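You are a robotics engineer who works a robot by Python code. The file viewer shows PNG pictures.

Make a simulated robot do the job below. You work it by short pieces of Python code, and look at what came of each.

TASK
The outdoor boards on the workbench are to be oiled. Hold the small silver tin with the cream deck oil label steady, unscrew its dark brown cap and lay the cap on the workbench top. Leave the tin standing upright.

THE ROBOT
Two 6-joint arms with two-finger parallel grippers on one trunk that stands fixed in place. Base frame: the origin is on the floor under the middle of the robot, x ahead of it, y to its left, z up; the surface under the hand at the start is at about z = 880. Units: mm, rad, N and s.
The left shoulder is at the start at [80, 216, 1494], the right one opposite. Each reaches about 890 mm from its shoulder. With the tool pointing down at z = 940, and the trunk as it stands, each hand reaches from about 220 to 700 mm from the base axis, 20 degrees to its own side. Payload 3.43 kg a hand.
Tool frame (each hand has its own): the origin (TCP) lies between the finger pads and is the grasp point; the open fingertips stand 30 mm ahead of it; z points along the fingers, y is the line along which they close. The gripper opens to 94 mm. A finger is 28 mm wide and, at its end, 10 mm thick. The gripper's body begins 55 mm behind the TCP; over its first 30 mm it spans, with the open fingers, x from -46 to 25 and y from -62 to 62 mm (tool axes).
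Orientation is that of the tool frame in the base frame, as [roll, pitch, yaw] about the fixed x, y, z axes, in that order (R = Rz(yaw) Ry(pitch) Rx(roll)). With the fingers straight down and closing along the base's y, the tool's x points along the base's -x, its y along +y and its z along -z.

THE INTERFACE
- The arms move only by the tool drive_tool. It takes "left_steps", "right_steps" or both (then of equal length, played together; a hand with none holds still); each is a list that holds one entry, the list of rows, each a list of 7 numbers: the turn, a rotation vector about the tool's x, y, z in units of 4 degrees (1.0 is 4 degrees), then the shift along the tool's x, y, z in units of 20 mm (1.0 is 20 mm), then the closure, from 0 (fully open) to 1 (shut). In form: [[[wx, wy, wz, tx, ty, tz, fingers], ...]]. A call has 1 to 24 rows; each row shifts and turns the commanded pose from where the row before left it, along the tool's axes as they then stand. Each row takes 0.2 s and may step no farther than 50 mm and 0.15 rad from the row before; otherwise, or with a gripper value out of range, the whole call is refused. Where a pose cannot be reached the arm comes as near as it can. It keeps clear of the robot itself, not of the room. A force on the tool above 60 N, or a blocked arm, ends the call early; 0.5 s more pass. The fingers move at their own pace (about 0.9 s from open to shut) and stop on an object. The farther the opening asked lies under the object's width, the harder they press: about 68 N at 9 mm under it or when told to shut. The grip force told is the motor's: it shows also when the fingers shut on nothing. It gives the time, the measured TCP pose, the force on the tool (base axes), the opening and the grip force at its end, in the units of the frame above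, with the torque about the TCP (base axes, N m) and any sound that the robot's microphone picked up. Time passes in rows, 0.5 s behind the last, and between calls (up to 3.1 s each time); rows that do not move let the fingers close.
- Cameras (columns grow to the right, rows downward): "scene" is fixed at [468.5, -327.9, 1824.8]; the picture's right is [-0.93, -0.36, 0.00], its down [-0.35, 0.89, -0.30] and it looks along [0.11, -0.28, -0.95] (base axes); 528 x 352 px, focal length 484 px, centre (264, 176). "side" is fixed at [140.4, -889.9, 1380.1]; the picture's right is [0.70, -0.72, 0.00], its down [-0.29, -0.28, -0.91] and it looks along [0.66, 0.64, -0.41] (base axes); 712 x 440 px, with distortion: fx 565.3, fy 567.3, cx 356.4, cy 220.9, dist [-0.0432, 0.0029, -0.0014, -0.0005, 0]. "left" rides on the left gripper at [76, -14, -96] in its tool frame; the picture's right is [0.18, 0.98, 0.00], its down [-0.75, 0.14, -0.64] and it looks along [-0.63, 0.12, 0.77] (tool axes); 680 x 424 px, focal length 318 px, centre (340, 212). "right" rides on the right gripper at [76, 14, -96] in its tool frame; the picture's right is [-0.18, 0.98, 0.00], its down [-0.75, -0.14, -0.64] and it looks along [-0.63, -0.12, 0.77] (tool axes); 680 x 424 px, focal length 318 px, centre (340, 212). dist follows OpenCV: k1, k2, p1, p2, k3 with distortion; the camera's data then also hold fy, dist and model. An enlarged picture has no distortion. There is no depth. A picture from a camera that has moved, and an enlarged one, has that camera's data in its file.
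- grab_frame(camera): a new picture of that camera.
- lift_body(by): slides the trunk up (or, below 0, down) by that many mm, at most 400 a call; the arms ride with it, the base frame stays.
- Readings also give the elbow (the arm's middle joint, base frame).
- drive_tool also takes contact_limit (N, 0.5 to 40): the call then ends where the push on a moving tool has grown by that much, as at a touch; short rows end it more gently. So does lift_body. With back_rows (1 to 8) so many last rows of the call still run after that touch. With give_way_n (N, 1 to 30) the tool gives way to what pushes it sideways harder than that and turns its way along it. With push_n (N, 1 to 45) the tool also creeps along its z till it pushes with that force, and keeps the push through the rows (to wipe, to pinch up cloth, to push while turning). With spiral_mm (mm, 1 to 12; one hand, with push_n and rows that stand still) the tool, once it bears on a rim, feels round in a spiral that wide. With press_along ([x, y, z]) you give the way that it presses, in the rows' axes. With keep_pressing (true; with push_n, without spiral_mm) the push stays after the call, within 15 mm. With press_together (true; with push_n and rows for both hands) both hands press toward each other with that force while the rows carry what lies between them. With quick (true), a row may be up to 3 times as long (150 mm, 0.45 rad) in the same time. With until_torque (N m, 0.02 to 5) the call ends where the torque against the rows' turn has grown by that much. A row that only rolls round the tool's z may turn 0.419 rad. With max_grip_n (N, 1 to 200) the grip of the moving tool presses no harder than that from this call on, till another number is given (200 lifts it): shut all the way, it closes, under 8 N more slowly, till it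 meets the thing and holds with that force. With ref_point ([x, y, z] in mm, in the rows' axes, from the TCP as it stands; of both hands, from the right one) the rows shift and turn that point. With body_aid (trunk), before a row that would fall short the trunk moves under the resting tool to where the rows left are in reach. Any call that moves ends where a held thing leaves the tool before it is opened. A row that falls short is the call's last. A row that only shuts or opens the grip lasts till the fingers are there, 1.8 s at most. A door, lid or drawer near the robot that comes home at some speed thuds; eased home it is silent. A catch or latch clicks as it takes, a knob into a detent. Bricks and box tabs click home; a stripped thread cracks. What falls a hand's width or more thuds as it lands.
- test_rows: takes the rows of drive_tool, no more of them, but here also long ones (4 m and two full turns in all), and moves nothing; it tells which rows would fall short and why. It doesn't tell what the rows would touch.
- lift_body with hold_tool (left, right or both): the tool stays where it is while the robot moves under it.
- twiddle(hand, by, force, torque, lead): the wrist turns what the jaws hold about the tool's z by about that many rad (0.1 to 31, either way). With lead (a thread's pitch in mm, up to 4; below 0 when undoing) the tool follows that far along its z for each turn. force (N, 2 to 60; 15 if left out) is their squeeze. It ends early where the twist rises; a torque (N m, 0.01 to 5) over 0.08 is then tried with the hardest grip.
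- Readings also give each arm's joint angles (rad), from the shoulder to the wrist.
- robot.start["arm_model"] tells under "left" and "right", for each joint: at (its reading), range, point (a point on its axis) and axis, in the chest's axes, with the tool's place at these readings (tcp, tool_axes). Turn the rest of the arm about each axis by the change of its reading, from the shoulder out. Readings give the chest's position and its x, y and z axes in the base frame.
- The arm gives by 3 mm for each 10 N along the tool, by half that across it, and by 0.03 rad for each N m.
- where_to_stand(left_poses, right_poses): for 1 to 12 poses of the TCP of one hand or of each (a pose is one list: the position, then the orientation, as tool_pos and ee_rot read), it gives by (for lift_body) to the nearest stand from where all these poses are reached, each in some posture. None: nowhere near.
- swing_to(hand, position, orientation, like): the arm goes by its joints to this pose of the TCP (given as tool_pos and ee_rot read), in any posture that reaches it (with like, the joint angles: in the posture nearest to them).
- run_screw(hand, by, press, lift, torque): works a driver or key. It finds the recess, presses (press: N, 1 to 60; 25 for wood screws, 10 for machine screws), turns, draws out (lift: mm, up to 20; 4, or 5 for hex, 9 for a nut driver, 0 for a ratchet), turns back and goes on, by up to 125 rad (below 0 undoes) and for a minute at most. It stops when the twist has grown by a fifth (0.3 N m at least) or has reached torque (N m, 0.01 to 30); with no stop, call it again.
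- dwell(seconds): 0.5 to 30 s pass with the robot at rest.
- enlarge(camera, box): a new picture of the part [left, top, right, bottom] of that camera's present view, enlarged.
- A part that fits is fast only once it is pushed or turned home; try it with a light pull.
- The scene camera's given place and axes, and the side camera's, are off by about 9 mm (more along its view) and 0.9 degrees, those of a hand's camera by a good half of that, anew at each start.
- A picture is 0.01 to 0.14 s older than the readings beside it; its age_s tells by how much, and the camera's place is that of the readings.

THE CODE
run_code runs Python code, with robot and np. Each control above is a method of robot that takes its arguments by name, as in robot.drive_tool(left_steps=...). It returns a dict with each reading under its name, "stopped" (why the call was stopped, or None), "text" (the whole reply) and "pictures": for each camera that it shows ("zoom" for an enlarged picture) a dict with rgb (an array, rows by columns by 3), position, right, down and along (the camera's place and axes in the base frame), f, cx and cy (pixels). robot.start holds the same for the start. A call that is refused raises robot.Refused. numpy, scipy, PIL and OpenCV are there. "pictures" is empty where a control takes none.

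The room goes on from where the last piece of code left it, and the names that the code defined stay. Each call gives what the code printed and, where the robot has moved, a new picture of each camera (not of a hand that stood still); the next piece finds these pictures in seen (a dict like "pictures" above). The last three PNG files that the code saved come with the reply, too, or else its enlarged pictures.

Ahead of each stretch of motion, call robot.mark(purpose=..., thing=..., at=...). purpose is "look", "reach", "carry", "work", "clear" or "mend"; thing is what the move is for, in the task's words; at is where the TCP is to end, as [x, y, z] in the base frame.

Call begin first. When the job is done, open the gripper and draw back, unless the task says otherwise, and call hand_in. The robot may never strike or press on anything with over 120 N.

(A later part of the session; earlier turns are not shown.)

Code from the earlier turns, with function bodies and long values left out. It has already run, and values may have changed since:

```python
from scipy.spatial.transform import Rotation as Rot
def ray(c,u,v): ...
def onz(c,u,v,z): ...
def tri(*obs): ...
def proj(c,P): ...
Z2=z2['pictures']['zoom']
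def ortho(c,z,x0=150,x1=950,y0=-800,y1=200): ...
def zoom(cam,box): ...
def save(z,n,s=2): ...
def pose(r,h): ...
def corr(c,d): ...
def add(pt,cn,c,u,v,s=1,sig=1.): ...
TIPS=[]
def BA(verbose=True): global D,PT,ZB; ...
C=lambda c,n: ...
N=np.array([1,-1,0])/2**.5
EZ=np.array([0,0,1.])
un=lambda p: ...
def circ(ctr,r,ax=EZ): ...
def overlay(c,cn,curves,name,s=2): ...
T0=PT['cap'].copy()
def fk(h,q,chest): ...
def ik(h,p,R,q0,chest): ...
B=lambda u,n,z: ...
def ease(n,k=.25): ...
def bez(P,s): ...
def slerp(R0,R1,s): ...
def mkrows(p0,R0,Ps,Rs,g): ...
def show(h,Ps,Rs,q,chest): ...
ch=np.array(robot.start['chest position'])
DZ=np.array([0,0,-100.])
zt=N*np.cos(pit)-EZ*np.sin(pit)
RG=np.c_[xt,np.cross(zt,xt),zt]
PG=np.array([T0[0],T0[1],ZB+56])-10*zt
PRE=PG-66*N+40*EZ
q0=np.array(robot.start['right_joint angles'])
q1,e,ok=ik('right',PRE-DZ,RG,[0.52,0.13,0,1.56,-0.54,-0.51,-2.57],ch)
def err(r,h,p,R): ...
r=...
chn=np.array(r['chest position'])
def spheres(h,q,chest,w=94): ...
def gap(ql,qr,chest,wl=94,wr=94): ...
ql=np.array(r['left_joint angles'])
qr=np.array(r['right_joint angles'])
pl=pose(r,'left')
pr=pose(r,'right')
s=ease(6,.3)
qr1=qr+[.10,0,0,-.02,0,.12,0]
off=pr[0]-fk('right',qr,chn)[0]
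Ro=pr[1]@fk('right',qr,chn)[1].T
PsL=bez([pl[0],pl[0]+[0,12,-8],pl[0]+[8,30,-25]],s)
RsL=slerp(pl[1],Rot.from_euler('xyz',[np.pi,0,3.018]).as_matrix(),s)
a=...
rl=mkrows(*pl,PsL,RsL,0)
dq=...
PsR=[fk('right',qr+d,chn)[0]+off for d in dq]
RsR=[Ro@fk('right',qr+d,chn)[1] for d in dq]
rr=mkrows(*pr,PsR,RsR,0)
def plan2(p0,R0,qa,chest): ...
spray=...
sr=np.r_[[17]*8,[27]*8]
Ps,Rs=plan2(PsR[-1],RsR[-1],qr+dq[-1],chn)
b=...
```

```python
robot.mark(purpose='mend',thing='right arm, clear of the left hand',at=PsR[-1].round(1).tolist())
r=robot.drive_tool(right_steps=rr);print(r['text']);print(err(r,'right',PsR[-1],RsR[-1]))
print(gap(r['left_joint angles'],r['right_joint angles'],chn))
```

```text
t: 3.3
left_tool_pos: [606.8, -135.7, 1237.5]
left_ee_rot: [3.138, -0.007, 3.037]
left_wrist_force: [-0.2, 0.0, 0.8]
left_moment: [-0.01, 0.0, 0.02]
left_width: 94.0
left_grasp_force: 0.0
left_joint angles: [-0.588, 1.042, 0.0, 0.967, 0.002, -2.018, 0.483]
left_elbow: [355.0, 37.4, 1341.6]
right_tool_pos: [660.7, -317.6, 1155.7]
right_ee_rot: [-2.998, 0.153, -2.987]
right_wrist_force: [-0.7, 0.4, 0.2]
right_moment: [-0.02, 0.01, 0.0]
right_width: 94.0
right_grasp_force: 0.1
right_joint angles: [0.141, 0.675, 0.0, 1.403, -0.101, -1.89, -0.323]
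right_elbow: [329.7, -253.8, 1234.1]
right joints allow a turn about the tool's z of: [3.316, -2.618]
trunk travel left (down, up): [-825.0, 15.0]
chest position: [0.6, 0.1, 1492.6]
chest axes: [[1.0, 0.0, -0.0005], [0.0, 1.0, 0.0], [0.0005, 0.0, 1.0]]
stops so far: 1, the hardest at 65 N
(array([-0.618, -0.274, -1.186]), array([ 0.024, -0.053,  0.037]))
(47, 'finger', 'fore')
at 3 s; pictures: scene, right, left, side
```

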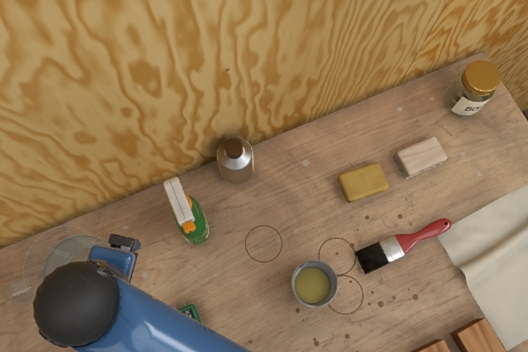

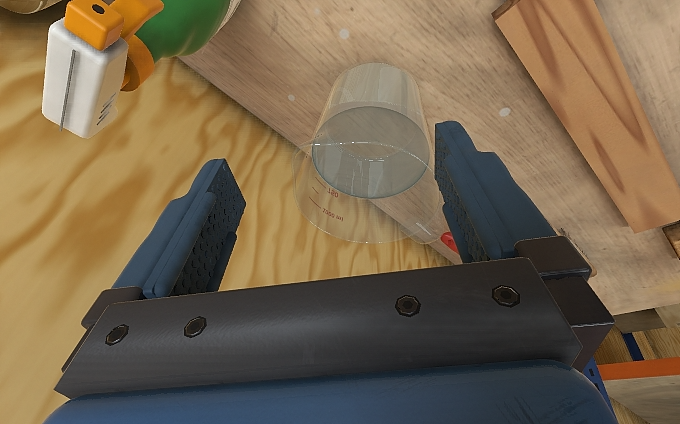

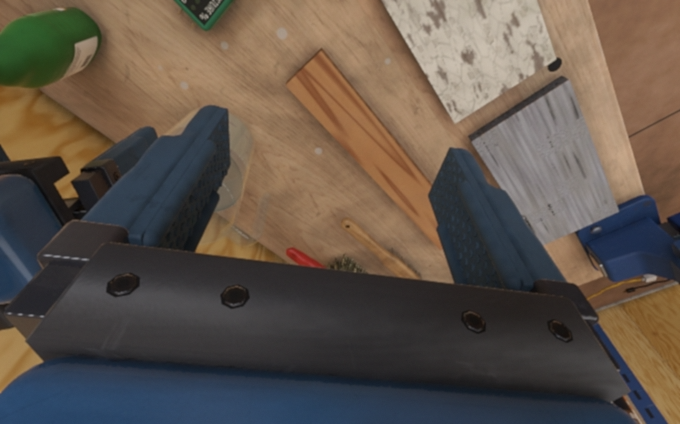

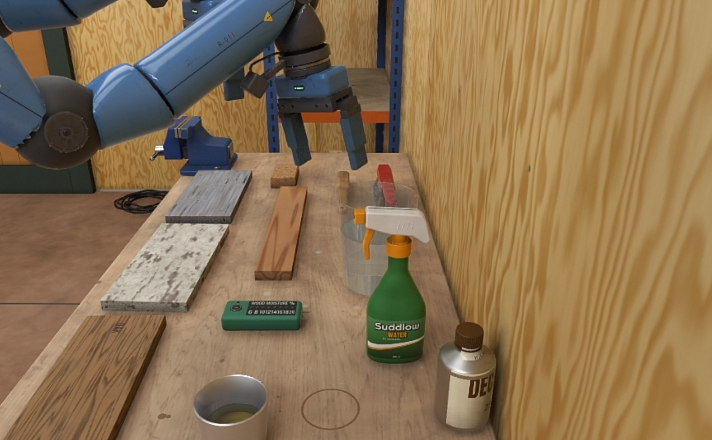

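```python
seenA=dict(seen)
pr=pose(r,'right');qr=np.array(r['right_joint angles']);ql=np.array(r['left_joint angles'])
Ps,Rs=plan2(*pr,qr,ch);b=qr;g=[];sp=[]
for p,R in zip(Ps,Rs):
    b,_,ok=ik('right',p,R,b,ch);c,rad,nm=spheres('right',b,ch);assert ok
    g.append(gap(ql,b,ch)[0]);sp.append((np.linalg.norm(c[:,None]-spray,axis=2)-rad[:,None]-sr).min())
rows=mkrows(*pr,Ps,Rs,0);t=robot.test_rows(right_steps=rows)['text'];print(min(g),min(sp),t)
assert min(g)>30 and min(sp)>25 and t.startswith('every')
robot.mark(purpose='reach',thing='small silver tin with the cream deck oil label',at=PG.round(1).tolist())
r=robot.drive_tool(right_steps=rows);print(r['text'])
e=err(r,'right',PRE-DZ,RG);print(e)
if r['stopped'] is None and np.linalg.norm(e[0])<8 and np.linalg.norm(e[1])<.04:
    seenB=r['pictures'];rB=r
    r=robot.lift_body(by=-100);print(r['text'],err(r,'right',PRE,RG))
```

```text
47 35.36736846335639 every row is in reach
t: 8.1
left_tool_pos: [606.6, -135.9, 1237.5]
left_ee_rot: [3.138, -0.007, 3.037]
left_wrist_force: [0.1, 0.6, -0.9]
left_moment: [0.01, -0.02, 0.01]
left_width: 94.0
left_grasp_force: 0.1
left_joint angles: [-0.588, 1.042, 0.0, 0.967, 0.002, -2.018, 0.483]
left_elbow: [355.0, 37.4, 1341.6]
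right_tool_pos: [566.2, -551.4, 1078.6]
right_ee_rot: [3.119, -1.223, -0.762]
right_wrist_force: [0.0, -0.2, 0.1]
right_moment: [-0.02, 0.01, 0.0]
right_width: 94.0
right_grasp_force: 0.0
right_joint angles: [0.518, 0.126, 0.0, 1.592, -0.483, -0.56, -2.639]
right_elbow: [150.5, -252.4, 1139.0]
right joints allow a turn about the tool's z of: [5.585, -0.349]
trunk travel left (down, up): [-825.0, 15.0]
chest position: [0.4, -0.0, 1492.6]
chest axes: [[1.0, 0.0, -0.0004], [0.0, 1.0, 0.0001], [0.0004, -0.0001, 1.0]]
stops so far: 1, the hardest at 65 N
(array([ 1.881, -0.779,  0.759]), array([-0.006,  0.004,  0.002]))
t: 9.9
left_tool_pos: [606.7, -134.4, 1138.0]
left_ee_rot: [3.138, -0.007, 3.037]
left_wrist_force: [-0.3, 0.5, -0.3]
left_moment: [0.01, 0.02, 0.01]
left_width: 94.0
left_grasp_force: 0.0
left_joint angles: [-0.586, 1.04, 0.0, 0.97, 0.002, -2.019, 0.483]
left_elbow: [355.5, 31.1, 1243.9]
right_tool_pos: [565.8, -551.0, 980.1]
right_ee_rot: [3.126, -1.222, -0.769]
right_wrist_force: [0.0, 0.0, -0.3]
right_moment: [0.0, -0.01, 0.03]
right_width: 94.0
right_grasp_force: 0.0
right_joint angles: [0.518, 0.126, 0.0, 1.593, -0.483, -0.562, -2.637]
right_elbow: [152.8, -257.7, 1040.5]
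trunk travel left (down, up): [-725.0, 115.0]
chest position: [-0.5, -0.1, 1393.1]
chest axes: [[1.0, 0.0, 0.0], [0.0, 1.0, 0.0], [0.0, 0.0, 1.0]]
stops so far: 1, the hardest at 65 N (array([ 1.481, -0.379,  2.259]), array([-0.004,  0.004,  0.002]))
at 10 s; pictures: scene, right, left, side
```

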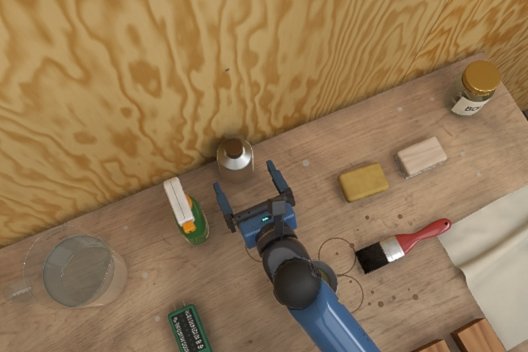

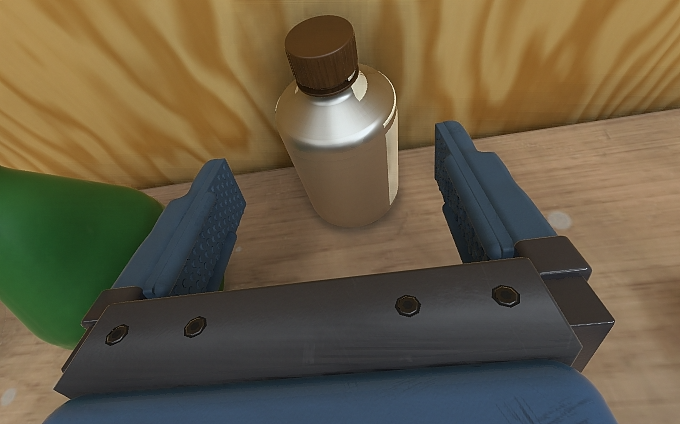

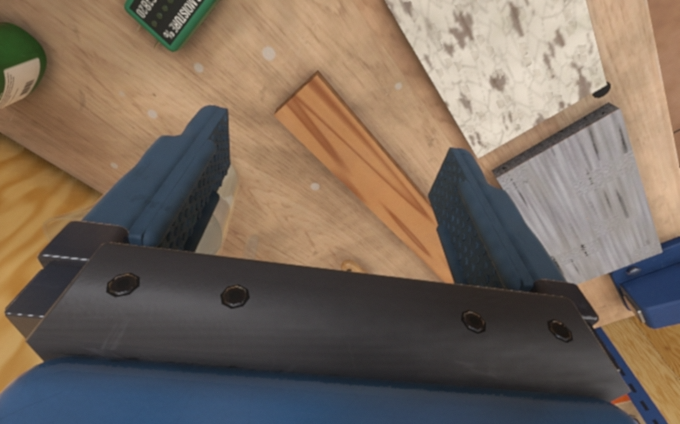

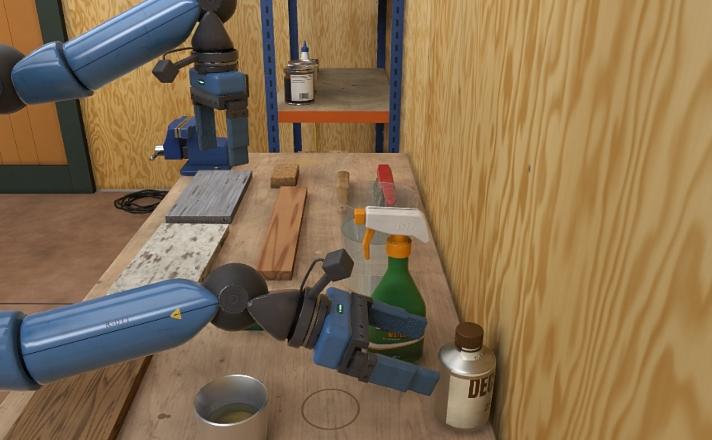

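```python
seenC=dict(seen);rC=r;prC=pose(r,'right')
Y1=zoom('right',[170,0,540,240]);Y2=zoom('scene',[180,125,318,217]);Y3=zoom('side',[340,300,540,425])
prof=[(0,15),(-17,16),(-41,34),(-124,33)]
cur=[circ(T0+[0,0,dz],rr_) for dz,rr_ in prof]
tips=lambda ps,w=94:ps[0]+np.array([[x,y,30] for x in np.linspace(-13.3,13.3,7) for y in(-w/2,w/2)])@ps[1].T
overlay(Y1,'right',cur+[tips(prC),np.array([B(u,899,ZB) for u in range(-200,200,5)])],'a');overlay(Y2,'scene',cur+[tips(prC)],'b');overlay(Y3,'side',cur+[tips(prC)],'c')
print(prC[1].T@(Y1['position']-prC[0]))
```

```text
[ 75.413  13.946 -96.141]
at 10 s; pictures: a.png, b.png, c.png
```

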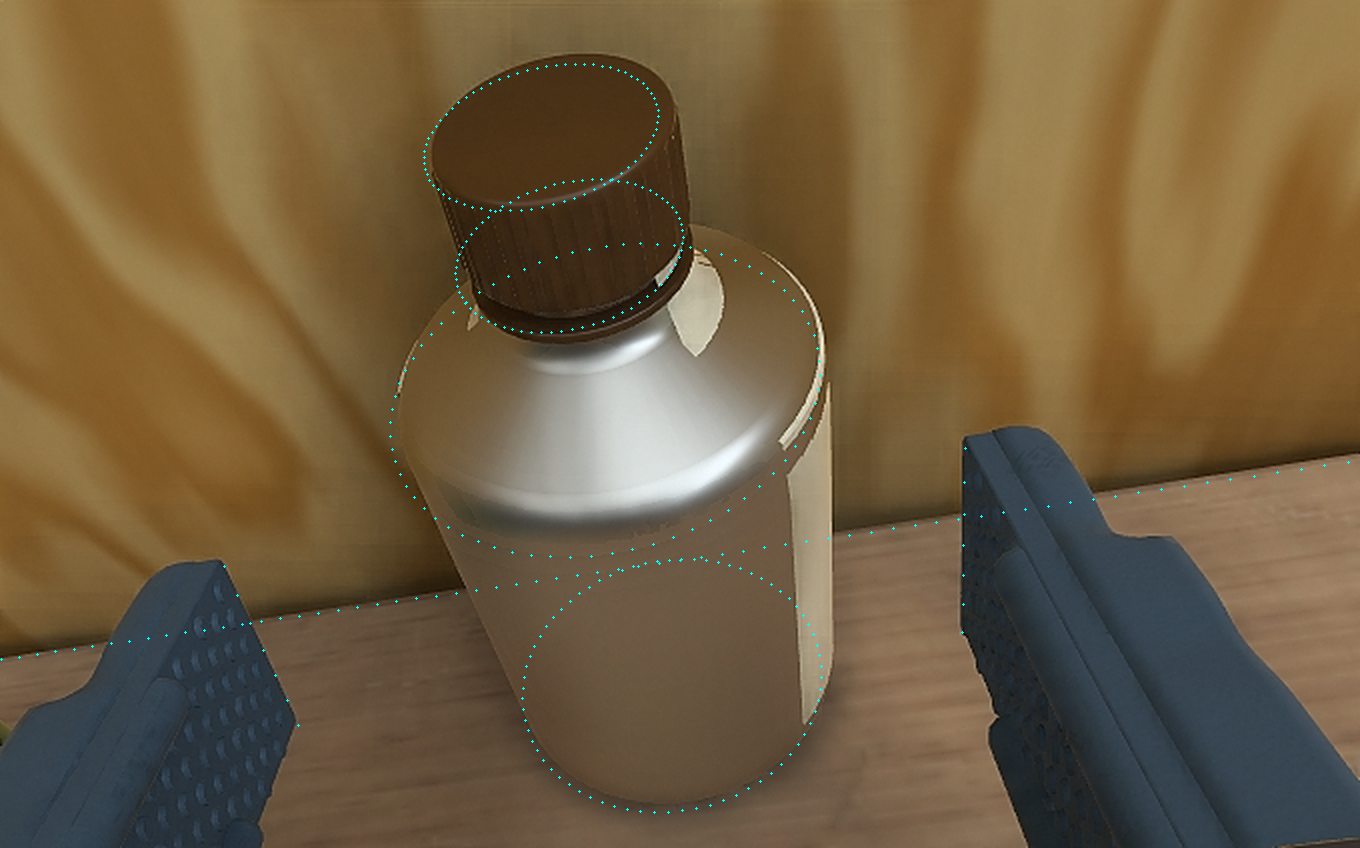

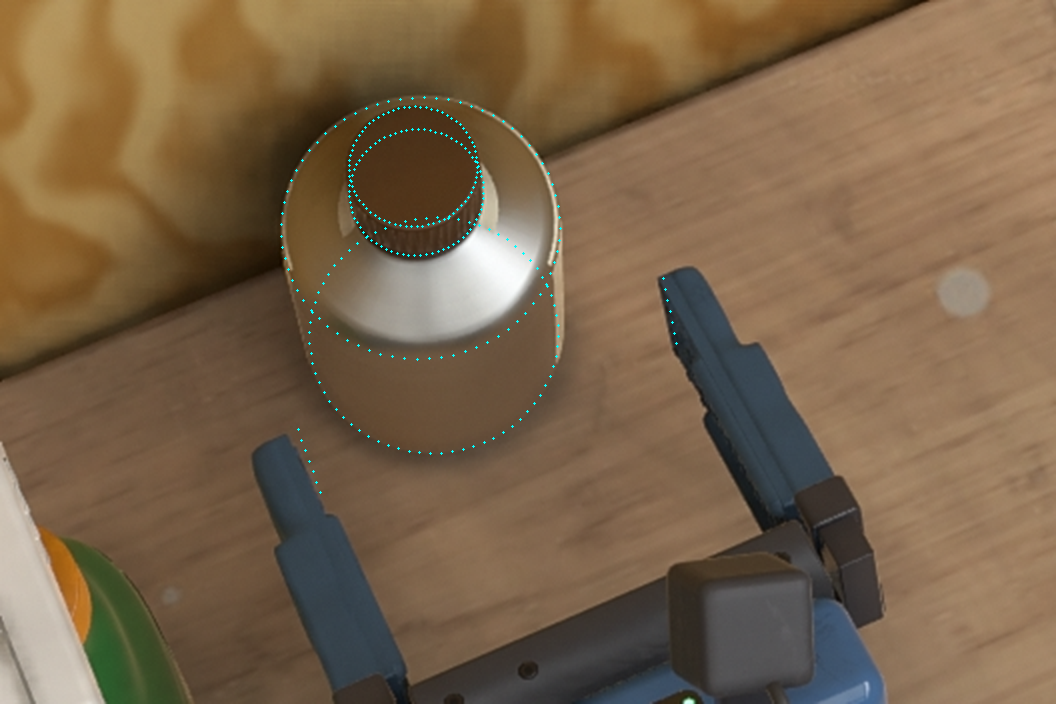

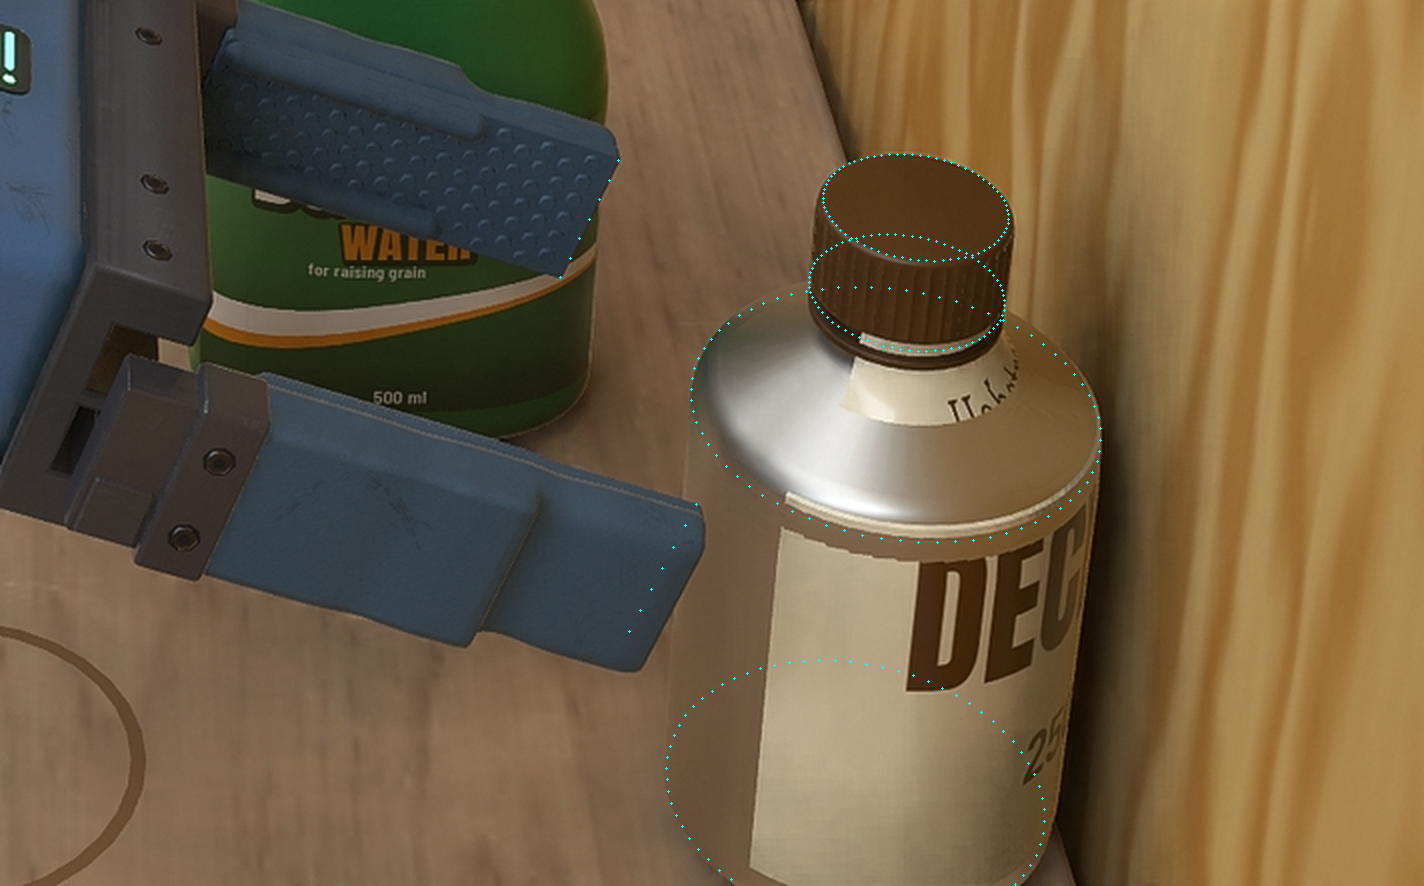

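```python
uv=proj(C(Y1,'right'),T0)[0]*2+[11,-8];add('cap','right',Y1,*uv,2,1.5)
add('bH','scene',Y2,964,292,2);add('bH','right',seenC['right'],559.5,219.5,1)
add('bI','scene',Y2,170,596,2);add('bI','side',Z2,409,405,2)
add('bA','right',seenC['right'],8,397,1,2)
for cn,c,l in [('scene',Y2,[(1,-47,287,435),(1,47,658,279)]),('side',Y3,[(1,-47,618,158),(-1,-47,560,277)])]:
    for sx,y,u,v in l: TIPS.append((cn,c,prC,sx,y,u/2,v/2,2.))
BA();T0=PT['cap'].copy();print(T0,un(T0),ZB)
PG=np.array([T0[0],T0[1],ZB+56])-9*zt
s=ease(11,.3);Ps=list(bez([prC[0],PG-25*zt+6*EZ,PG],s));Rs=slerp(prC[1],RG,s)
rows=mkrows(*prC,Ps,Rs,0);t=robot.test_rows(right_steps=rows)['text'];print(t)
assert t.startswith('every') and np.linalg.norm(T0-[617.6,-603.9,1005.8])<5
r=robot.drive_tool(right_steps=rows);print(r['text']);e=err(r,'right',PG,RG);print(e)
if r['stopped'] is None and np.linalg.norm(e[0])<4 and np.linalg.norm(r['right_wrist_force'])<3:
    rG0=r
    r=robot.drive_tool(right_steps=[[[0,0,0,0,0,0,1]]]);print(r['text'])
```

```text
{'scene': array([ 5.513,  2.808,  6.068, -0.002,  0.013, -0.002]), 'side': array([-3.794, -4.139, -1.447, -0.003, -0.   , -0.006]), 'left': array([-1.461,  4.65 ,  4.153, -0.003, -0.002, -0.002]), 'right': array([ 3.953, -1.879, -2.498,  0.002,  0.001, -0.01 ])} [878.54   13.368]
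[('cedar1', 'left', [-1.2, 0.3]), ('bH', 'right', [0.3, 1.6])]
[ 0.4 -0.2  0.5 -0.4 -0.1  0.4 -0.2 -1.7  0.2 -0.   0.2  1.1 -0.  -0.4
 -0.3 -0.1 -0.3  0.3 -0.6  0.3 -0.  -0.   0.5 -0.   0.2 -0.2 -0.4 -0.5
  1.8 -0.7  0.1  0.4 -0.4  0.2 -0.5 -0.3]
[ 616.86  -605.021 1006.468] [   8.371  864.    1006.468] 878.5402703209328
every row is in reach
t: 12.5
left_tool_pos: [606.2, -134.3, 1138.4]
left_ee_rot: [3.138, -0.007, 3.037]
left_wrist_force: [0.3, 0.4, -0.2]
left_moment: [0.06, -0.01, 0.01]
left_width: 94.0
left_grasp_force: 0.0
left_joint angles: [-0.586, 1.04, 0.0, 0.969, 0.002, -2.018, 0.483]
left_elbow: [356.7, 30.9, 1242.3]
right_tool_pos: [608.8, -600.2, 938.1]
right_ee_rot: [-3.137, -1.226, -0.788]
right_wrist_force: [-0.3, 0.3, -0.6]
right_moment: [0.02, -0.01, 0.01]
right_width: 94.0
right_grasp_force: 0.0
right_joint angles: [0.564, 0.319, 0.0, 1.196, -0.621, -0.361, -2.475]
right_elbow: [206.4, -292.8, 1062.2]
right joints allow a turn about the tool's z of: [5.411, -0.524]
trunk travel left (down, up): [-725.0, 115.0]
chest position: [-0.2, -0.2, 1393.0]
chest axes: [[1.0, 0.0, -0.0002], [0.0, 1.0, 0.0001], [0.0002, -0.0001, 1.0]]
stops so far: 1, the hardest at 65 N
(array([-2.079, -1.159,  0.482]), array([-0.002, -0.004,  0.002]))
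t: 13.7
left_tool_pos: [606.0, -134.3, 1138.4]
left_ee_rot: [3.138, -0.007, 3.037]
left_wrist_force: [0.3, 1.0, 0.0]
left_mean force: [-0.07, 0.2, -0.17]
left_moment: [0.03, 0.02, 0.0]
left_width: 94.0
left_grasp_force: 0.1
left_joint angles: [-0.586, 1.04, 0.0, 0.969, 0.002, -2.018, 0.483]
left_elbow: [356.7, 30.9, 1242.3]
right_tool_pos: [608.6, -600.0, 938.2]
right_ee_rot: [3.141, -1.225, -0.789]
right_wrist_force: [-0.9, -0.3, 1.1]
right_mean force: [-0.34, -0.06, 0.34]
right_moment: [0.01, 0.02, -0.01]
right_width: 69.6
right_grasp_force: 67.7
right_joint angles: [0.56, 0.319, 0.0, 1.196, -0.639, -0.367, -2.457]
right_elbow: [206.4, -292.8, 1062.2]
right joints allow a turn about the tool's z of: [5.411, -0.524]
trunk travel left (down, up): [-725.0, 115.0]
chest position: [-0.4, -0.2, 1393.0]
chest axes: [[1.0, -0.0001, -0.0001], [0.0001, 1.0, 0.0001], [0.0001, -0.0001, 1.0]]
stops so far: 1, the hardest at 65 N
at 14 s; pictures: scene, right, side
```

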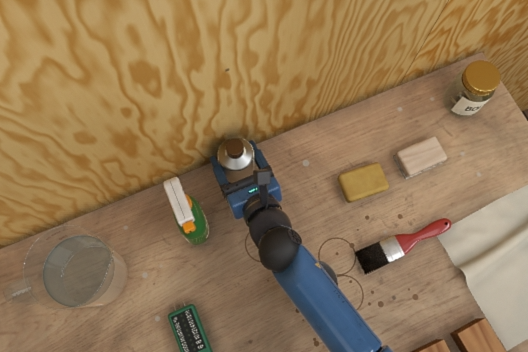

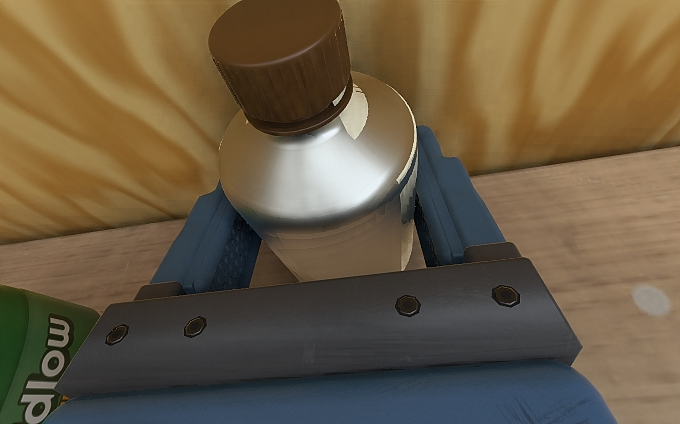

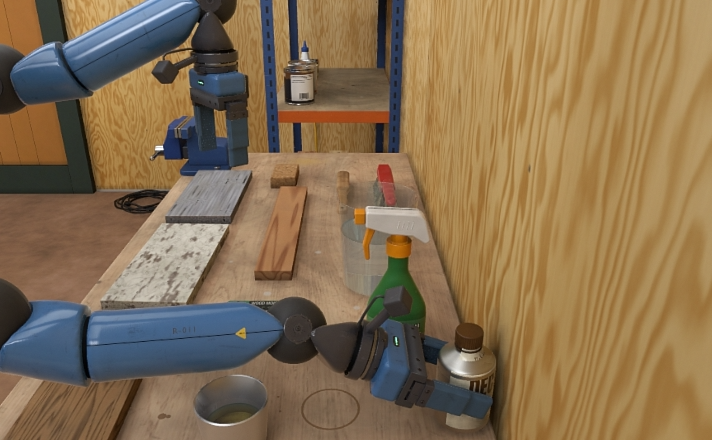

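```python
rG=r;prG=pose(r,'right');seenG=dict(seen);ZG=zoom('right',[160,0,480,200])
CAPT=prG[1].T@(T0-prG[0]);print('cap in right tool',CAPT);CAPT[1]=0
AXT=prG[1].T@EZ
def tincurves(ps,prof=[(0,15),(-16,16),(-41,34.5),(-124,33)]):
    c=ps[0]+ps[1]@CAPT;a=ps[1]@AXT;return [circ(c+a*dz,rr_,a) for dz,rr_ in prof]
overlay(ZG,'right',tincurves(prG),'a')
chl=np.array(r['chest position'])
Rdown=lambda yaw:Rot.from_euler('xyz',[np.pi,0,yaw]).as_matrix()
CAPH=B(90,545,T0[2]+58);HOLD=CAPH-prG[1]@CAPT
s=ease(24,.25)
PsR=bez([prG[0],prG[0]-35*N+75*EZ,B(5,730,HOLD[2]+25),B(30,620,HOLD[2]+8),HOLD],s);RsR=[prG[1]]*24
pl=pose(r,'left');ql=np.array(r['left_joint angles']);qr=np.array(r['right_joint angles'])
yaw0=r['left_ee_rot'][2];YAW1=-0.70
HOV=CAPH+52*EZ
PsL=bez([pl[0],B(300,555,1122),HOV],s);RsL=[Rdown(yaw0+(YAW1-yaw0)*a) for a in s]
cupS=circ(B(-30,592,938),41)
def check(PsL,RsL,PsR,RsR,ql,qr,wl=50):
    a,b=ql,qr
    for i in range(len(PsL)):
        a,_,o1=ik('left',PsL[i],RsL[i],a,chl);b,_,o2=ik('right',PsR[i],RsR[i],b,chl)
        c,rad,nm=spheres('right',b,chl,70);ct=PsR[i]+RsR[i]@CAPT
        c=np.r_[c,circ(ct-128*EZ,35),circ(ct-45*EZ,35)];rad=np.r_[rad,np.zeros(146)]
        print(i,un(PsL[i]).round(),a[5:].round(2),o1,un(PsR[i]).round(),o2,gap(a,b,chl,wl,70),'spray',round((np.linalg.norm(c[:,None]-spray,axis=2)-rad[:,None]-sr).min()),'cup',round((np.linalg.norm(c[:,None]-cupS,axis=2)-rad[:,None]).min()))
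    return a,b
a,b=check(PsL,RsL,PsR,RsR,ql,qr)
print('sweep');check([CAPH+16*EZ]*12,[Rdown(YAW1+x) for x in np.linspace(0,5.7,12)],[HOLD]*12,RsR,a,b,32)
rl=mkrows(*pl,PsL,RsL,.47);rr=mkrows(*prG,PsR,RsR,1)
print(robot.test_rows(left_steps=rl,right_steps=rr)['text'])
```

```text
cap in right tool [ 67.407  -2.315 -14.313]
0 [ 333.  524. 1138.] [-2.02  0.47] False [  6. 854. 940.] True (242, 'upper', 'upper') spray 46 cup 29
1 [ 330.  526. 1137.] [-2.01  0.42] False [  6. 852. 944.] True (240, 'upper', 'upper') spray 46 cup 32
2 [ 325.  529. 1135.] [-2.    0.34] True [  6. 847. 951.] True (238, 'upper', 'upper') spray 46 cup 38
3 [ 318.  532. 1133.] [-1.98  0.23] True [  6. 840. 961.] True (234, 'upper', 'upper') spray 46 cup 43
4 [ 309.  536. 1131.] [-1.97  0.09] True [  6. 830. 972.] True (230, 'upper', 'upper') spray 48 cup 50
5 [ 297.  539. 1129.] [-1.96 -0.08] True [  7. 816. 983.] True (220, 'finger', 'fore') spray 50 cup 59
6 [ 283.  541. 1128.] [-1.96 -0.27] True [  8. 798. 992.] True (200, 'finger', 'fore') spray 52 cup 67
7 [ 269.  543. 1126.] [-1.95 -0.45] True [  9. 779. 999.] True (182, 'finger', 'fore') spray 51 cup 73
8 [ 256.  545. 1125.] [-1.95 -0.64] True [  11.  760. 1004.] True (164, 'finger', 'fore') spray 50 cup 73
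9 [ 242.  546. 1124.] [-1.94 -0.82] True [  14.  740. 1007.] True (149, 'finger', 'fore') spray 48 cup 71
10 [ 228.  546. 1123.] [-1.94 -1.01] True [  17.  720. 1008.] True (135, 'finger', 'fore') spray 50 cup 68
11 [ 214.  547. 1122.] [-1.94 -1.2 ] True [  21.  701. 1009.] True (122, 'finger', 'fore') spray 55 cup 54
12 [ 201.  547. 1121.] [-1.93 -1.38] True [  26.  681. 1009.] True (112, 'finger', 'fore') spray 63 cup 39
13 [ 187.  547. 1120.] [-1.93 -1.57] True [  31.  662. 1008.] True (93, 'finger', 'body') spray 75 cup 26
14 [ 173.  547. 1119.] [-1.93 -1.76] True [  37.  643. 1007.] True (73, 'finger', 'body') spray 87 cup 17
15 [ 159.  547. 1119.] [-1.92 -1.94] True [  44.  624. 1005.] True (56, 'finger', 'body') spray 98 cup 11
16 [ 145.  547. 1118.] [-1.92 -2.13] True [  51.  605. 1003.] True (45, 'finger', 'body') spray 108 cup 10
17 [ 131.  547. 1118.] [-1.91 -2.31] True [  60.  587. 1002.] True (43, 'finger', 'body') spray 120 cup 14
18 [ 119.  546. 1117.] [-1.9  -2.49] True [  68.  571. 1000.] True (37, 'finger', 'cam') spray 131 cup 23
19 [ 108.  546. 1117.] [-1.9  -2.63] True [ 75. 558. 998.] True (38, 'finger', 'cam') spray 140 cup 32
20 [ 100.  545. 1117.] [-1.89 -2.73] True [ 82. 548. 997.] True (42, 'finger', 'cam') spray 147 cup 41
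21 [  95.  545. 1117.] [-1.89 -2.81] True [ 86. 541. 997.] True (46, 'finger', 'cam') spray 153 cup 47
22 [  91.  545. 1116.] [-1.88 -2.86] True [ 89. 537. 996.] True (49, 'finger', 'cam') spray 156 cup 52
23 [  90.  545. 1116.] [-1.88 -2.87] True [ 90. 536. 996.] True (51, 'finger', 'cam') spray 157 cup 53
sweep
0 [  90.  545. 1080.] [-1.8  -2.87] True [ 90. 536. 996.] True (36, 'finger', 'finger') spray 157 cup 53
1 [  90.  545. 1080.] [-1.8  -2.36] True [ 90. 536. 996.] True (33, 'finger', 'body') spray 157 cup 53
2 [  90.  545. 1080.] [-1.8  -1.84] True [ 90. 536. 996.] True (27, 'body', 'cam') spray 157 cup 53
3 [  90.  545. 1080.] [-1.8  -1.32] True [ 90. 536. 996.] True (21, 'body', 'cam') spray 157 cup 53
4 [  90.  545. 1080.] [-1.8 -0.8] True [ 90. 536. 996.] True (24, 'body', 'cam') spray 157 cup 53
5 [  90.  545. 1080.] [-1.8  -0.28] True [ 90. 536. 996.] True (33, 'body', 'cam') spray 157 cup 53
6 [  90.  545. 1080.] [-1.8   0.24] True [ 90. 536. 996.] True (36, 'finger', 'finger') spray 157 cup 53
7 [  90.  545. 1080.] [-1.8   0.75] True [ 90. 536. 996.] True (33, 'finger', 'body') spray 157 cup 53
8 [  90.  545. 1080.] [-1.8   1.27] True [ 90. 536. 996.] True (27, 'body', 'cam') spray 157 cup 53
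9 [  90.  545. 1080.] [-1.8   1.79] True [ 90. 536. 996.] True (21, 'body', 'cam') spray 157 cup 53
10 [  90.  545. 1080.] [-1.8   2.31] True [ 90. 536. 996.] True (23, 'body', 'cam') spray 157 cup 53
11 [  90.  545. 1080.] [-1.8   2.83] True [ 90. 536. 996.] True (32, 'body', 'cam') spray 157 cup 53
left hand would fall short: row 21, 22, 23, 24 (row 21: the arm would meet the robot's body; short by 8.0 mm and 0.122 rad; no clear posture reaches the last pose from here; it does with the tool turned by [-0.262, -0.017, 0.0] rad about the base axes; with body_aid the robot looks for a place from which the rows are in reach)
at 14 s; pictures: scene, side, a.png
```

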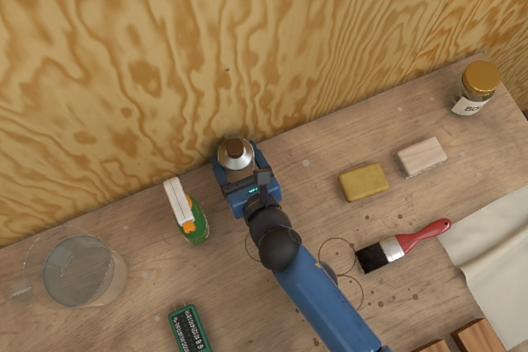

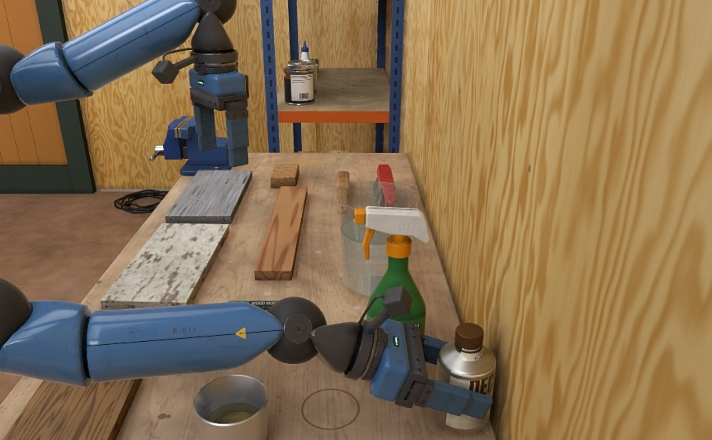

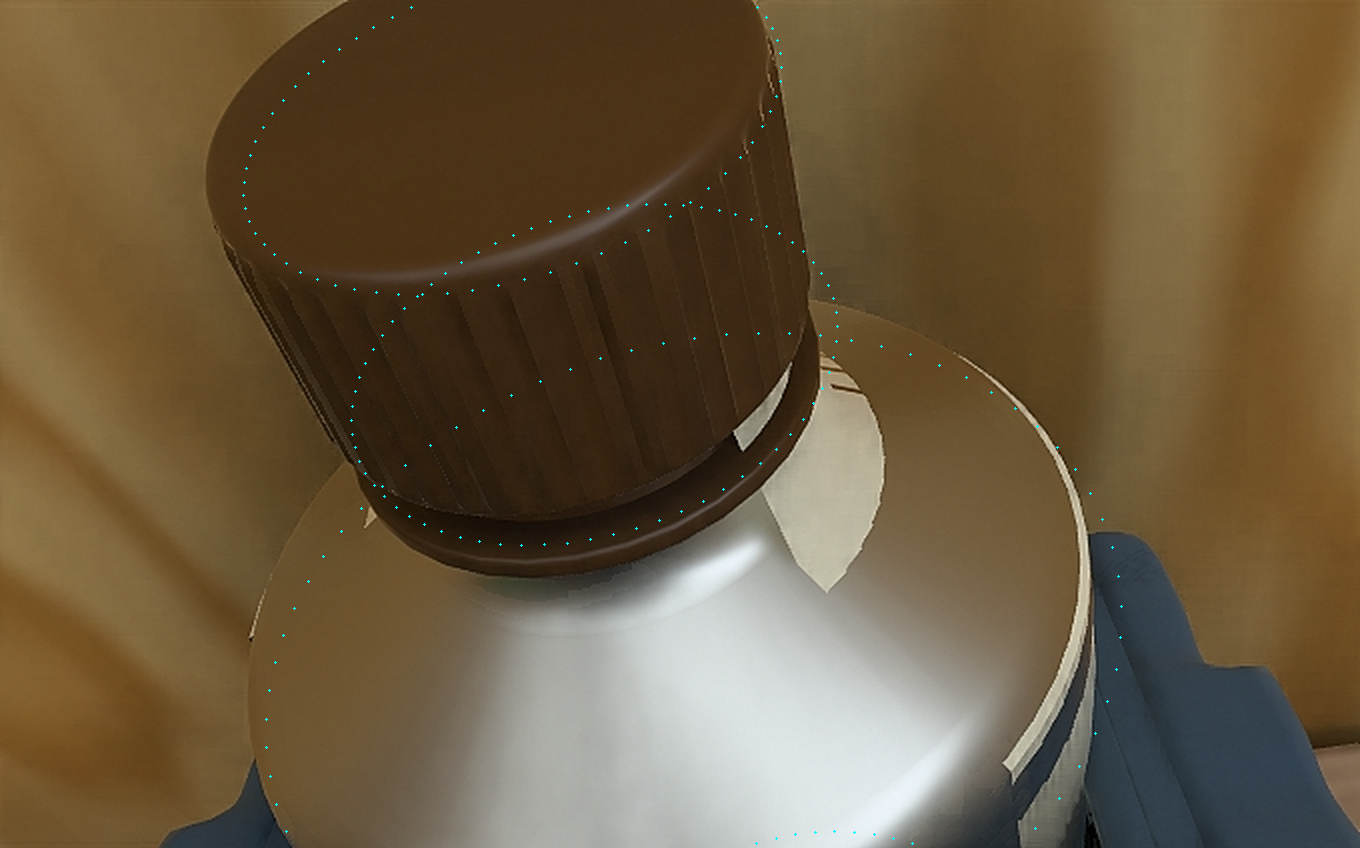

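```python
CAPH=B(150,555,T0[2]+58);HOLD=CAPH-prG[1]@CAPT
PsR=bez([prG[0],prG[0]-35*N+75*EZ,B(0,700,HOLD[2]+30),B(60,620,HOLD[2]+15),HOLD],s)
YAW1=-0.62;HOV=CAPH+52*EZ
sl=np.r_[np.zeros(4),ease(20,.25)]
PsL=bez([pl[0],B(315,550,1120),HOV],s);RsL=[Rdown(yaw0+(YAW1-yaw0)*a) for a in s]
a,b=check(PsL,RsL,PsR,RsR,ql,qr)
rl=mkrows(*pl,PsL,RsL,.47);rr=mkrows(*prG,PsR,RsR,1)
print(robot.test_rows(left_steps=rl,right_steps=rr)['text'])
LAY=B(290,500,ZB+33)
PP=list(PsL[3::4])+[CAPH+16*EZ]*8+[CAPH+60*EZ,LAY+100*EZ,LAY];RR=RsL[3::4]+[Rdown(YAW1+x) for x in np.linspace(0,5.75,8)]+[Rdown(YAW1+5.75)]*3
print(robot.test_rows(left_steps=mkrows(*pl,PP,RR,.6),right_steps=mkrows(*prG,list(PsR[3::4])+[HOLD]*11,RsR[:17],1))['text'])
```

```text
0 [ 333.  524. 1138.] [-2.02  0.47] False [  6. 854. 940.] True (242, 'upper', 'upper') spray 46 cup 29
1 [ 332.  526. 1137.] [-2.01  0.42] False [  6. 851. 944.] True (241, 'upper', 'upper') spray 46 cup 33
2 [ 328.  528. 1135.] [-2.    0.34] True [  6. 847. 952.] True (239, 'upper', 'upper') spray 46 cup 38
3 [ 324.  532. 1133.] [-1.98  0.23] True [  6. 839. 962.] True (237, 'upper', 'upper') spray 46 cup 44
4 [ 317.  535. 1131.] [-1.97  0.09] True [  6. 827. 972.] True (234, 'upper', 'upper') spray 49 cup 51
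5 [ 308.  538. 1128.] [-1.96 -0.08] True [  7. 811. 984.] True (230, 'finger', 'fore') spray 51 cup 60
6 [ 298.  541. 1126.] [-1.95 -0.27] True [  8. 793. 993.] True (212, 'finger', 'fore') spray 52 cup 68
7 [ 287.  543. 1125.] [-1.94 -0.46] True [  11.  773. 1000.] True (196, 'finger', 'fore') spray 50 cup 73
8 [ 277.  545. 1124.] [-1.93 -0.64] True [  14.  753. 1006.] True (180, 'finger', 'fore') spray 47 cup 74
9 [ 266.  546. 1122.] [-1.93 -0.83] True [  19.  732. 1009.] True (166, 'finger', 'fore') spray 44 cup 72
10 [ 256.  548. 1121.] [-1.92 -1.02] True [  25.  712. 1012.] True (153, 'finger', 'fore') spray 45 cup 67
11 [ 245.  549. 1121.] [-1.92 -1.21] True [  33.  693. 1013.] True (141, 'finger', 'fore') spray 50 cup 53
12 [ 235.  550. 1120.] [-1.92 -1.39] True [  42.  673. 1013.] True (130, 'finger', 'fore') spray 58 cup 43
13 [ 224.  551. 1119.] [-1.91 -1.58] True [  52.  655. 1012.] True (108, 'finger', 'body') spray 69 cup 36
14 [ 214.  552. 1119.] [-1.91 -1.77] True [  63.  637. 1011.] True (86, 'finger', 'body') spray 75 cup 35
15 [ 203.  553. 1118.] [-1.9  -1.95] True [  76.  620. 1009.] True (66, 'finger', 'body') spray 83 cup 38
16 [ 192.  553. 1118.] [-1.9  -2.14] True [  89.  604. 1007.] True (52, 'finger', 'body') spray 93 cup 46
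17 [ 182.  554. 1117.] [-1.89 -2.33] True [ 104.  588. 1004.] True (47, 'finger', 'body') spray 104 cup 58
18 [ 172.  554. 1117.] [-1.89 -2.5 ] True [ 117.  575. 1002.] True (45, 'finger', 'cam') spray 115 cup 72
19 [ 164.  555. 1117.] [-1.88 -2.64] True [ 129.  564. 1000.] True (43, 'finger', 'cam') spray 125 cup 81
20 [ 158.  555. 1117.] [-1.88 -2.75] True [138. 556. 998.] True (45, 'finger', 'cam') spray 133 cup 89
21 [ 154.  555. 1117.] [-1.88 -2.82] True [145. 550. 997.] True (49, 'finger', 'cam') spray 139 cup 95
22 [ 151.  555. 1116.] [-1.87 -2.87] True [149. 547. 996.] True (52, 'finger', 'cam') spray 142 cup 99
23 [ 150.  555. 1116.] [-1.87 -2.89] True [150. 546. 996.] True (53, 'finger', 'cam') spray 144 cup 100
every row is in reach
every row is in reach
at 14 s; pictures: scene, side
```

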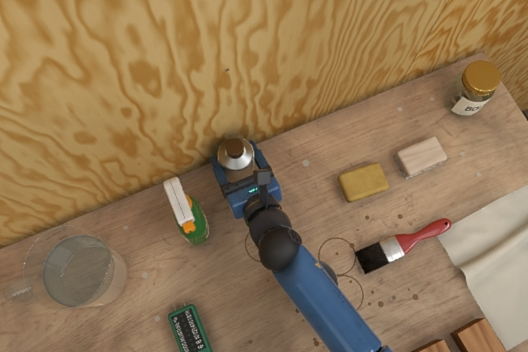

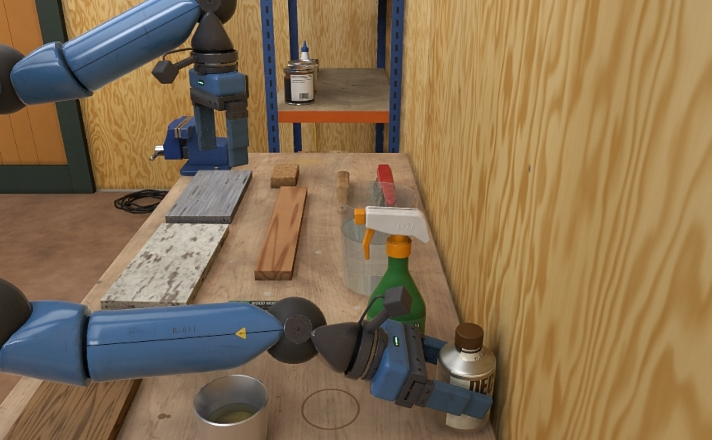

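```python
HOV=CAPH+58*EZ
PsL=bez([pl[0],B(315,552,1122),HOV],s)
rl=mkrows(*pl,PsL,RsL,.47)
for row in rl[0][1:]: row[0]=row[1]=0.0
t=robot.test_rows(left_steps=rl,right_steps=rr)['text'];print(t);assert t.startswith('every')
robot.mark(purpose='carry',thing='small silver tin with the cream deck oil label',at=HOLD.round(1).tolist())
r=robot.drive_tool(left_steps=rl,right_steps=rr);print(r['text'])
print(err(r,'left',HOV,RsL[-1]),err(r,'right',HOLD,prG[1]))
```

```text
every row is in reach
Traceback (most recent call last):
  File "code20", line 8, in <module>
    r=robot.drive_tool(left_steps=rl,right_steps=rr);print(r['text'])
Refused: row 5 steps farther than a row can; nothing moved
at 14 s; pictures: scene, side
```

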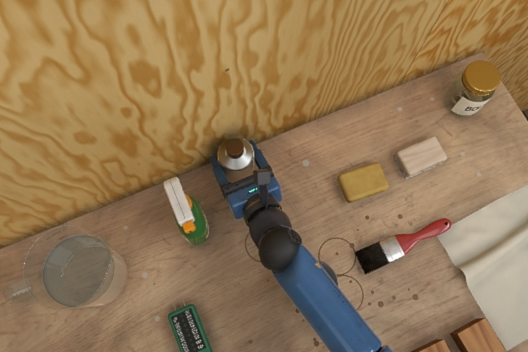

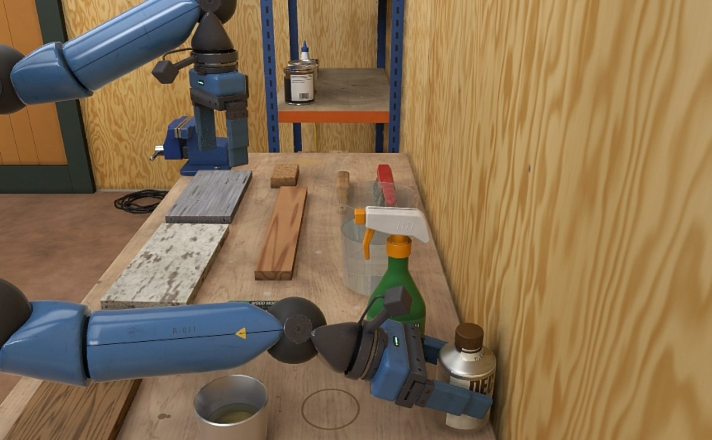

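```python
dy=np.r_[.05,.11,[.148]*20,.11,.05];RsL=[Rdown(yaw0-a) for a in np.cumsum(dy)]
a,b=check(PsL[14:],RsL[14:],PsR[14:],RsR[14:],ql+[-.2,0,0,0,0,0,-2],qr)
rl=mkrows(*pl,PsL,RsL,.47)
t=robot.test_rows(left_steps=rl,right_steps=rr)['text'];print(t);assert t.startswith('every')
r=robot.drive_tool(left_steps=rl,right_steps=rr);print(r['text'])
print(err(r,'left',HOV,RsL[-1]),err(r,'right',HOLD,prG[1]))
```

```text
0 [ 214.  553. 1123.] [-1.91 -1.41] True [  63.  637. 1011.] True (88, 'finger', 'body') spray 75 cup 35
1 [ 203.  553. 1123.] [-1.91 -1.54] True [  76.  620. 1009.] True (70, 'finger', 'body') spray 83 cup 38
2 [ 192.  554. 1123.] [-1.91 -1.67] True [  89.  604. 1007.] True (55, 'finger', 'body') spray 93 cup 46
3 [ 182.  554. 1123.] [-1.9  -1.81] True [ 104.  588. 1004.] True (45, 'finger', 'body') spray 104 cup 58
4 [ 172.  554. 1122.] [-1.9  -1.94] True [ 117.  575. 1002.] True (42, 'finger', 'body') spray 115 cup 72
5 [ 164.  555. 1122.] [-1.89 -2.08] True [ 129.  564. 1000.] True (40, 'finger', 'cam') spray 125 cup 81
6 [ 158.  555. 1122.] [-1.89 -2.21] True [138. 556. 998.] True (37, 'finger', 'cam') spray 133 cup 89
7 [ 154.  555. 1122.] [-1.89 -2.36] True [145. 550. 997.] True (38, 'finger', 'cam') spray 139 cup 95
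8 [ 151.  555. 1122.] [-1.89 -2.46] True [149. 547. 996.] True (40, 'finger', 'cam') spray 142 cup 99
9 [ 150.  555. 1122.] [-1.89 -2.51] True [150. 546. 996.] True (41, 'finger', 'cam') spray 144 cup 100
every row is in reach
t: 18.8
left_tool_pos: [498.9, -287.8, 1123.7]
left_ee_rot: [3.133, 0.003, -0.244]
left_wrist_force: [-0.9, 0.3, 0.7]
left_moment: [0.04, -0.03, -0.04]
left_width: 49.9
left_grasp_force: 0.1
left_joint angles: [-0.876, 1.107, 0.0, 0.78, 0.007, -1.883, -2.51]
left_elbow: [298.6, -48.7, 1268.0]
right_tool_pos: [493.1, -279.0, 994.1]
right_ee_rot: [3.14, -1.223, -0.786]
right_wrist_force: [-0.1, 0.7, -3.4]
right_moment: [0.04, 0.04, 0.05]
right_width: 69.6
right_grasp_force: 68.0
right_joint angles: [-0.258, -0.188, 0.0, 1.979, -1.08, -1.176, -1.984]
right_elbow: [52.5, -220.2, 1030.7]
left joints allow a turn about the tool's z of: [0.349, -5.411]
right joints allow a turn about the tool's z of: [4.887, -0.873]
trunk travel left (down, up): [-725.0, 115.0]
chest position: [2.2, 0.5, 1393.6]
chest axes: [[1.0, 0.0, -0.0005], [0.0, 1.0, 0.0003], [0.0005, -0.0003, 1.0]]
stops so far: 1, the hardest at 65 N
(array([ 0.39 , -1.422,  1.232]), array([-0.008,  0.005, -0.001])) (array([ 1.205,  0.727, -2.1  ]), array([0.001, 0.002, 0.002]))
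at 19 s; pictures: scene, right, left, side
```

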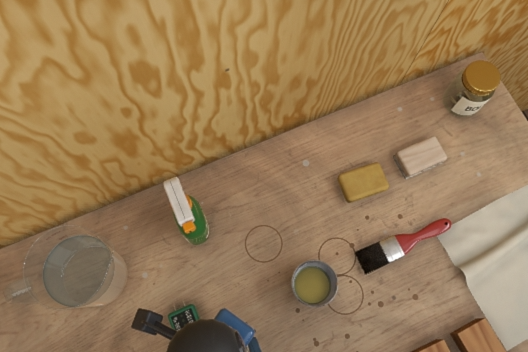

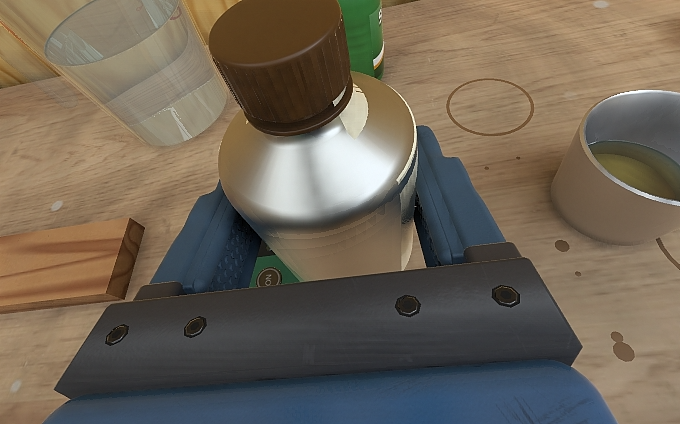

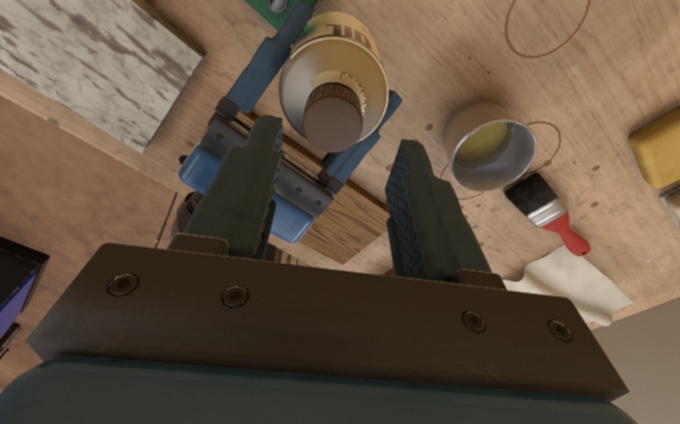

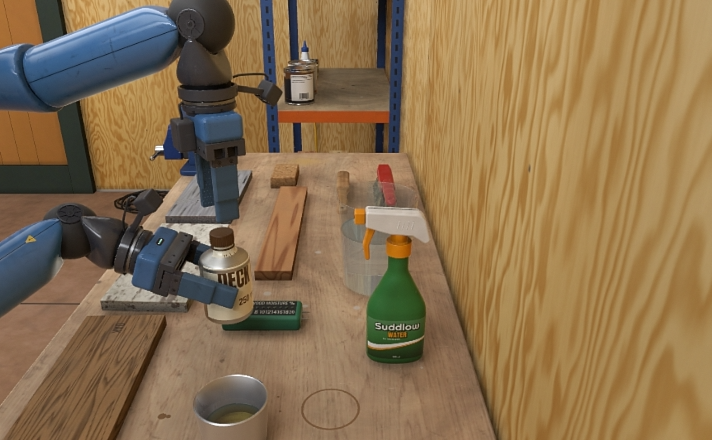

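```python
rH=r;plH=pose(r,'left');prH=pose(r,'right');seenH=dict(seen)
H1=zoom('left',[230,60,450,197]);H2=zoom('side',[120,160,300,271])
cap=prH[0]+prH[1]@CAPT;print(cap,plH[1].T@(cap-plH[0]),plH[1].T@(H1['position']-plH[0]))
overlay(H1,'left',tincurves(prH)+[tips(plH,49.9)],'a');overlay(H2,'side',tincurves(prH)+[tips(plH,49.9)],'b')
print(proj(C(H1,'left'),cap)*2,proj(C(H2,'side'),cap)*2)
```

```text
[ 499.842 -285.718 1062.349] [ 0.595 -2.775 61.328] [ 75.285 -14.403 -93.453]
[[679.396 382.054]] [[807.602 569.959]]
at 19 s; pictures: a.png, b.png
```

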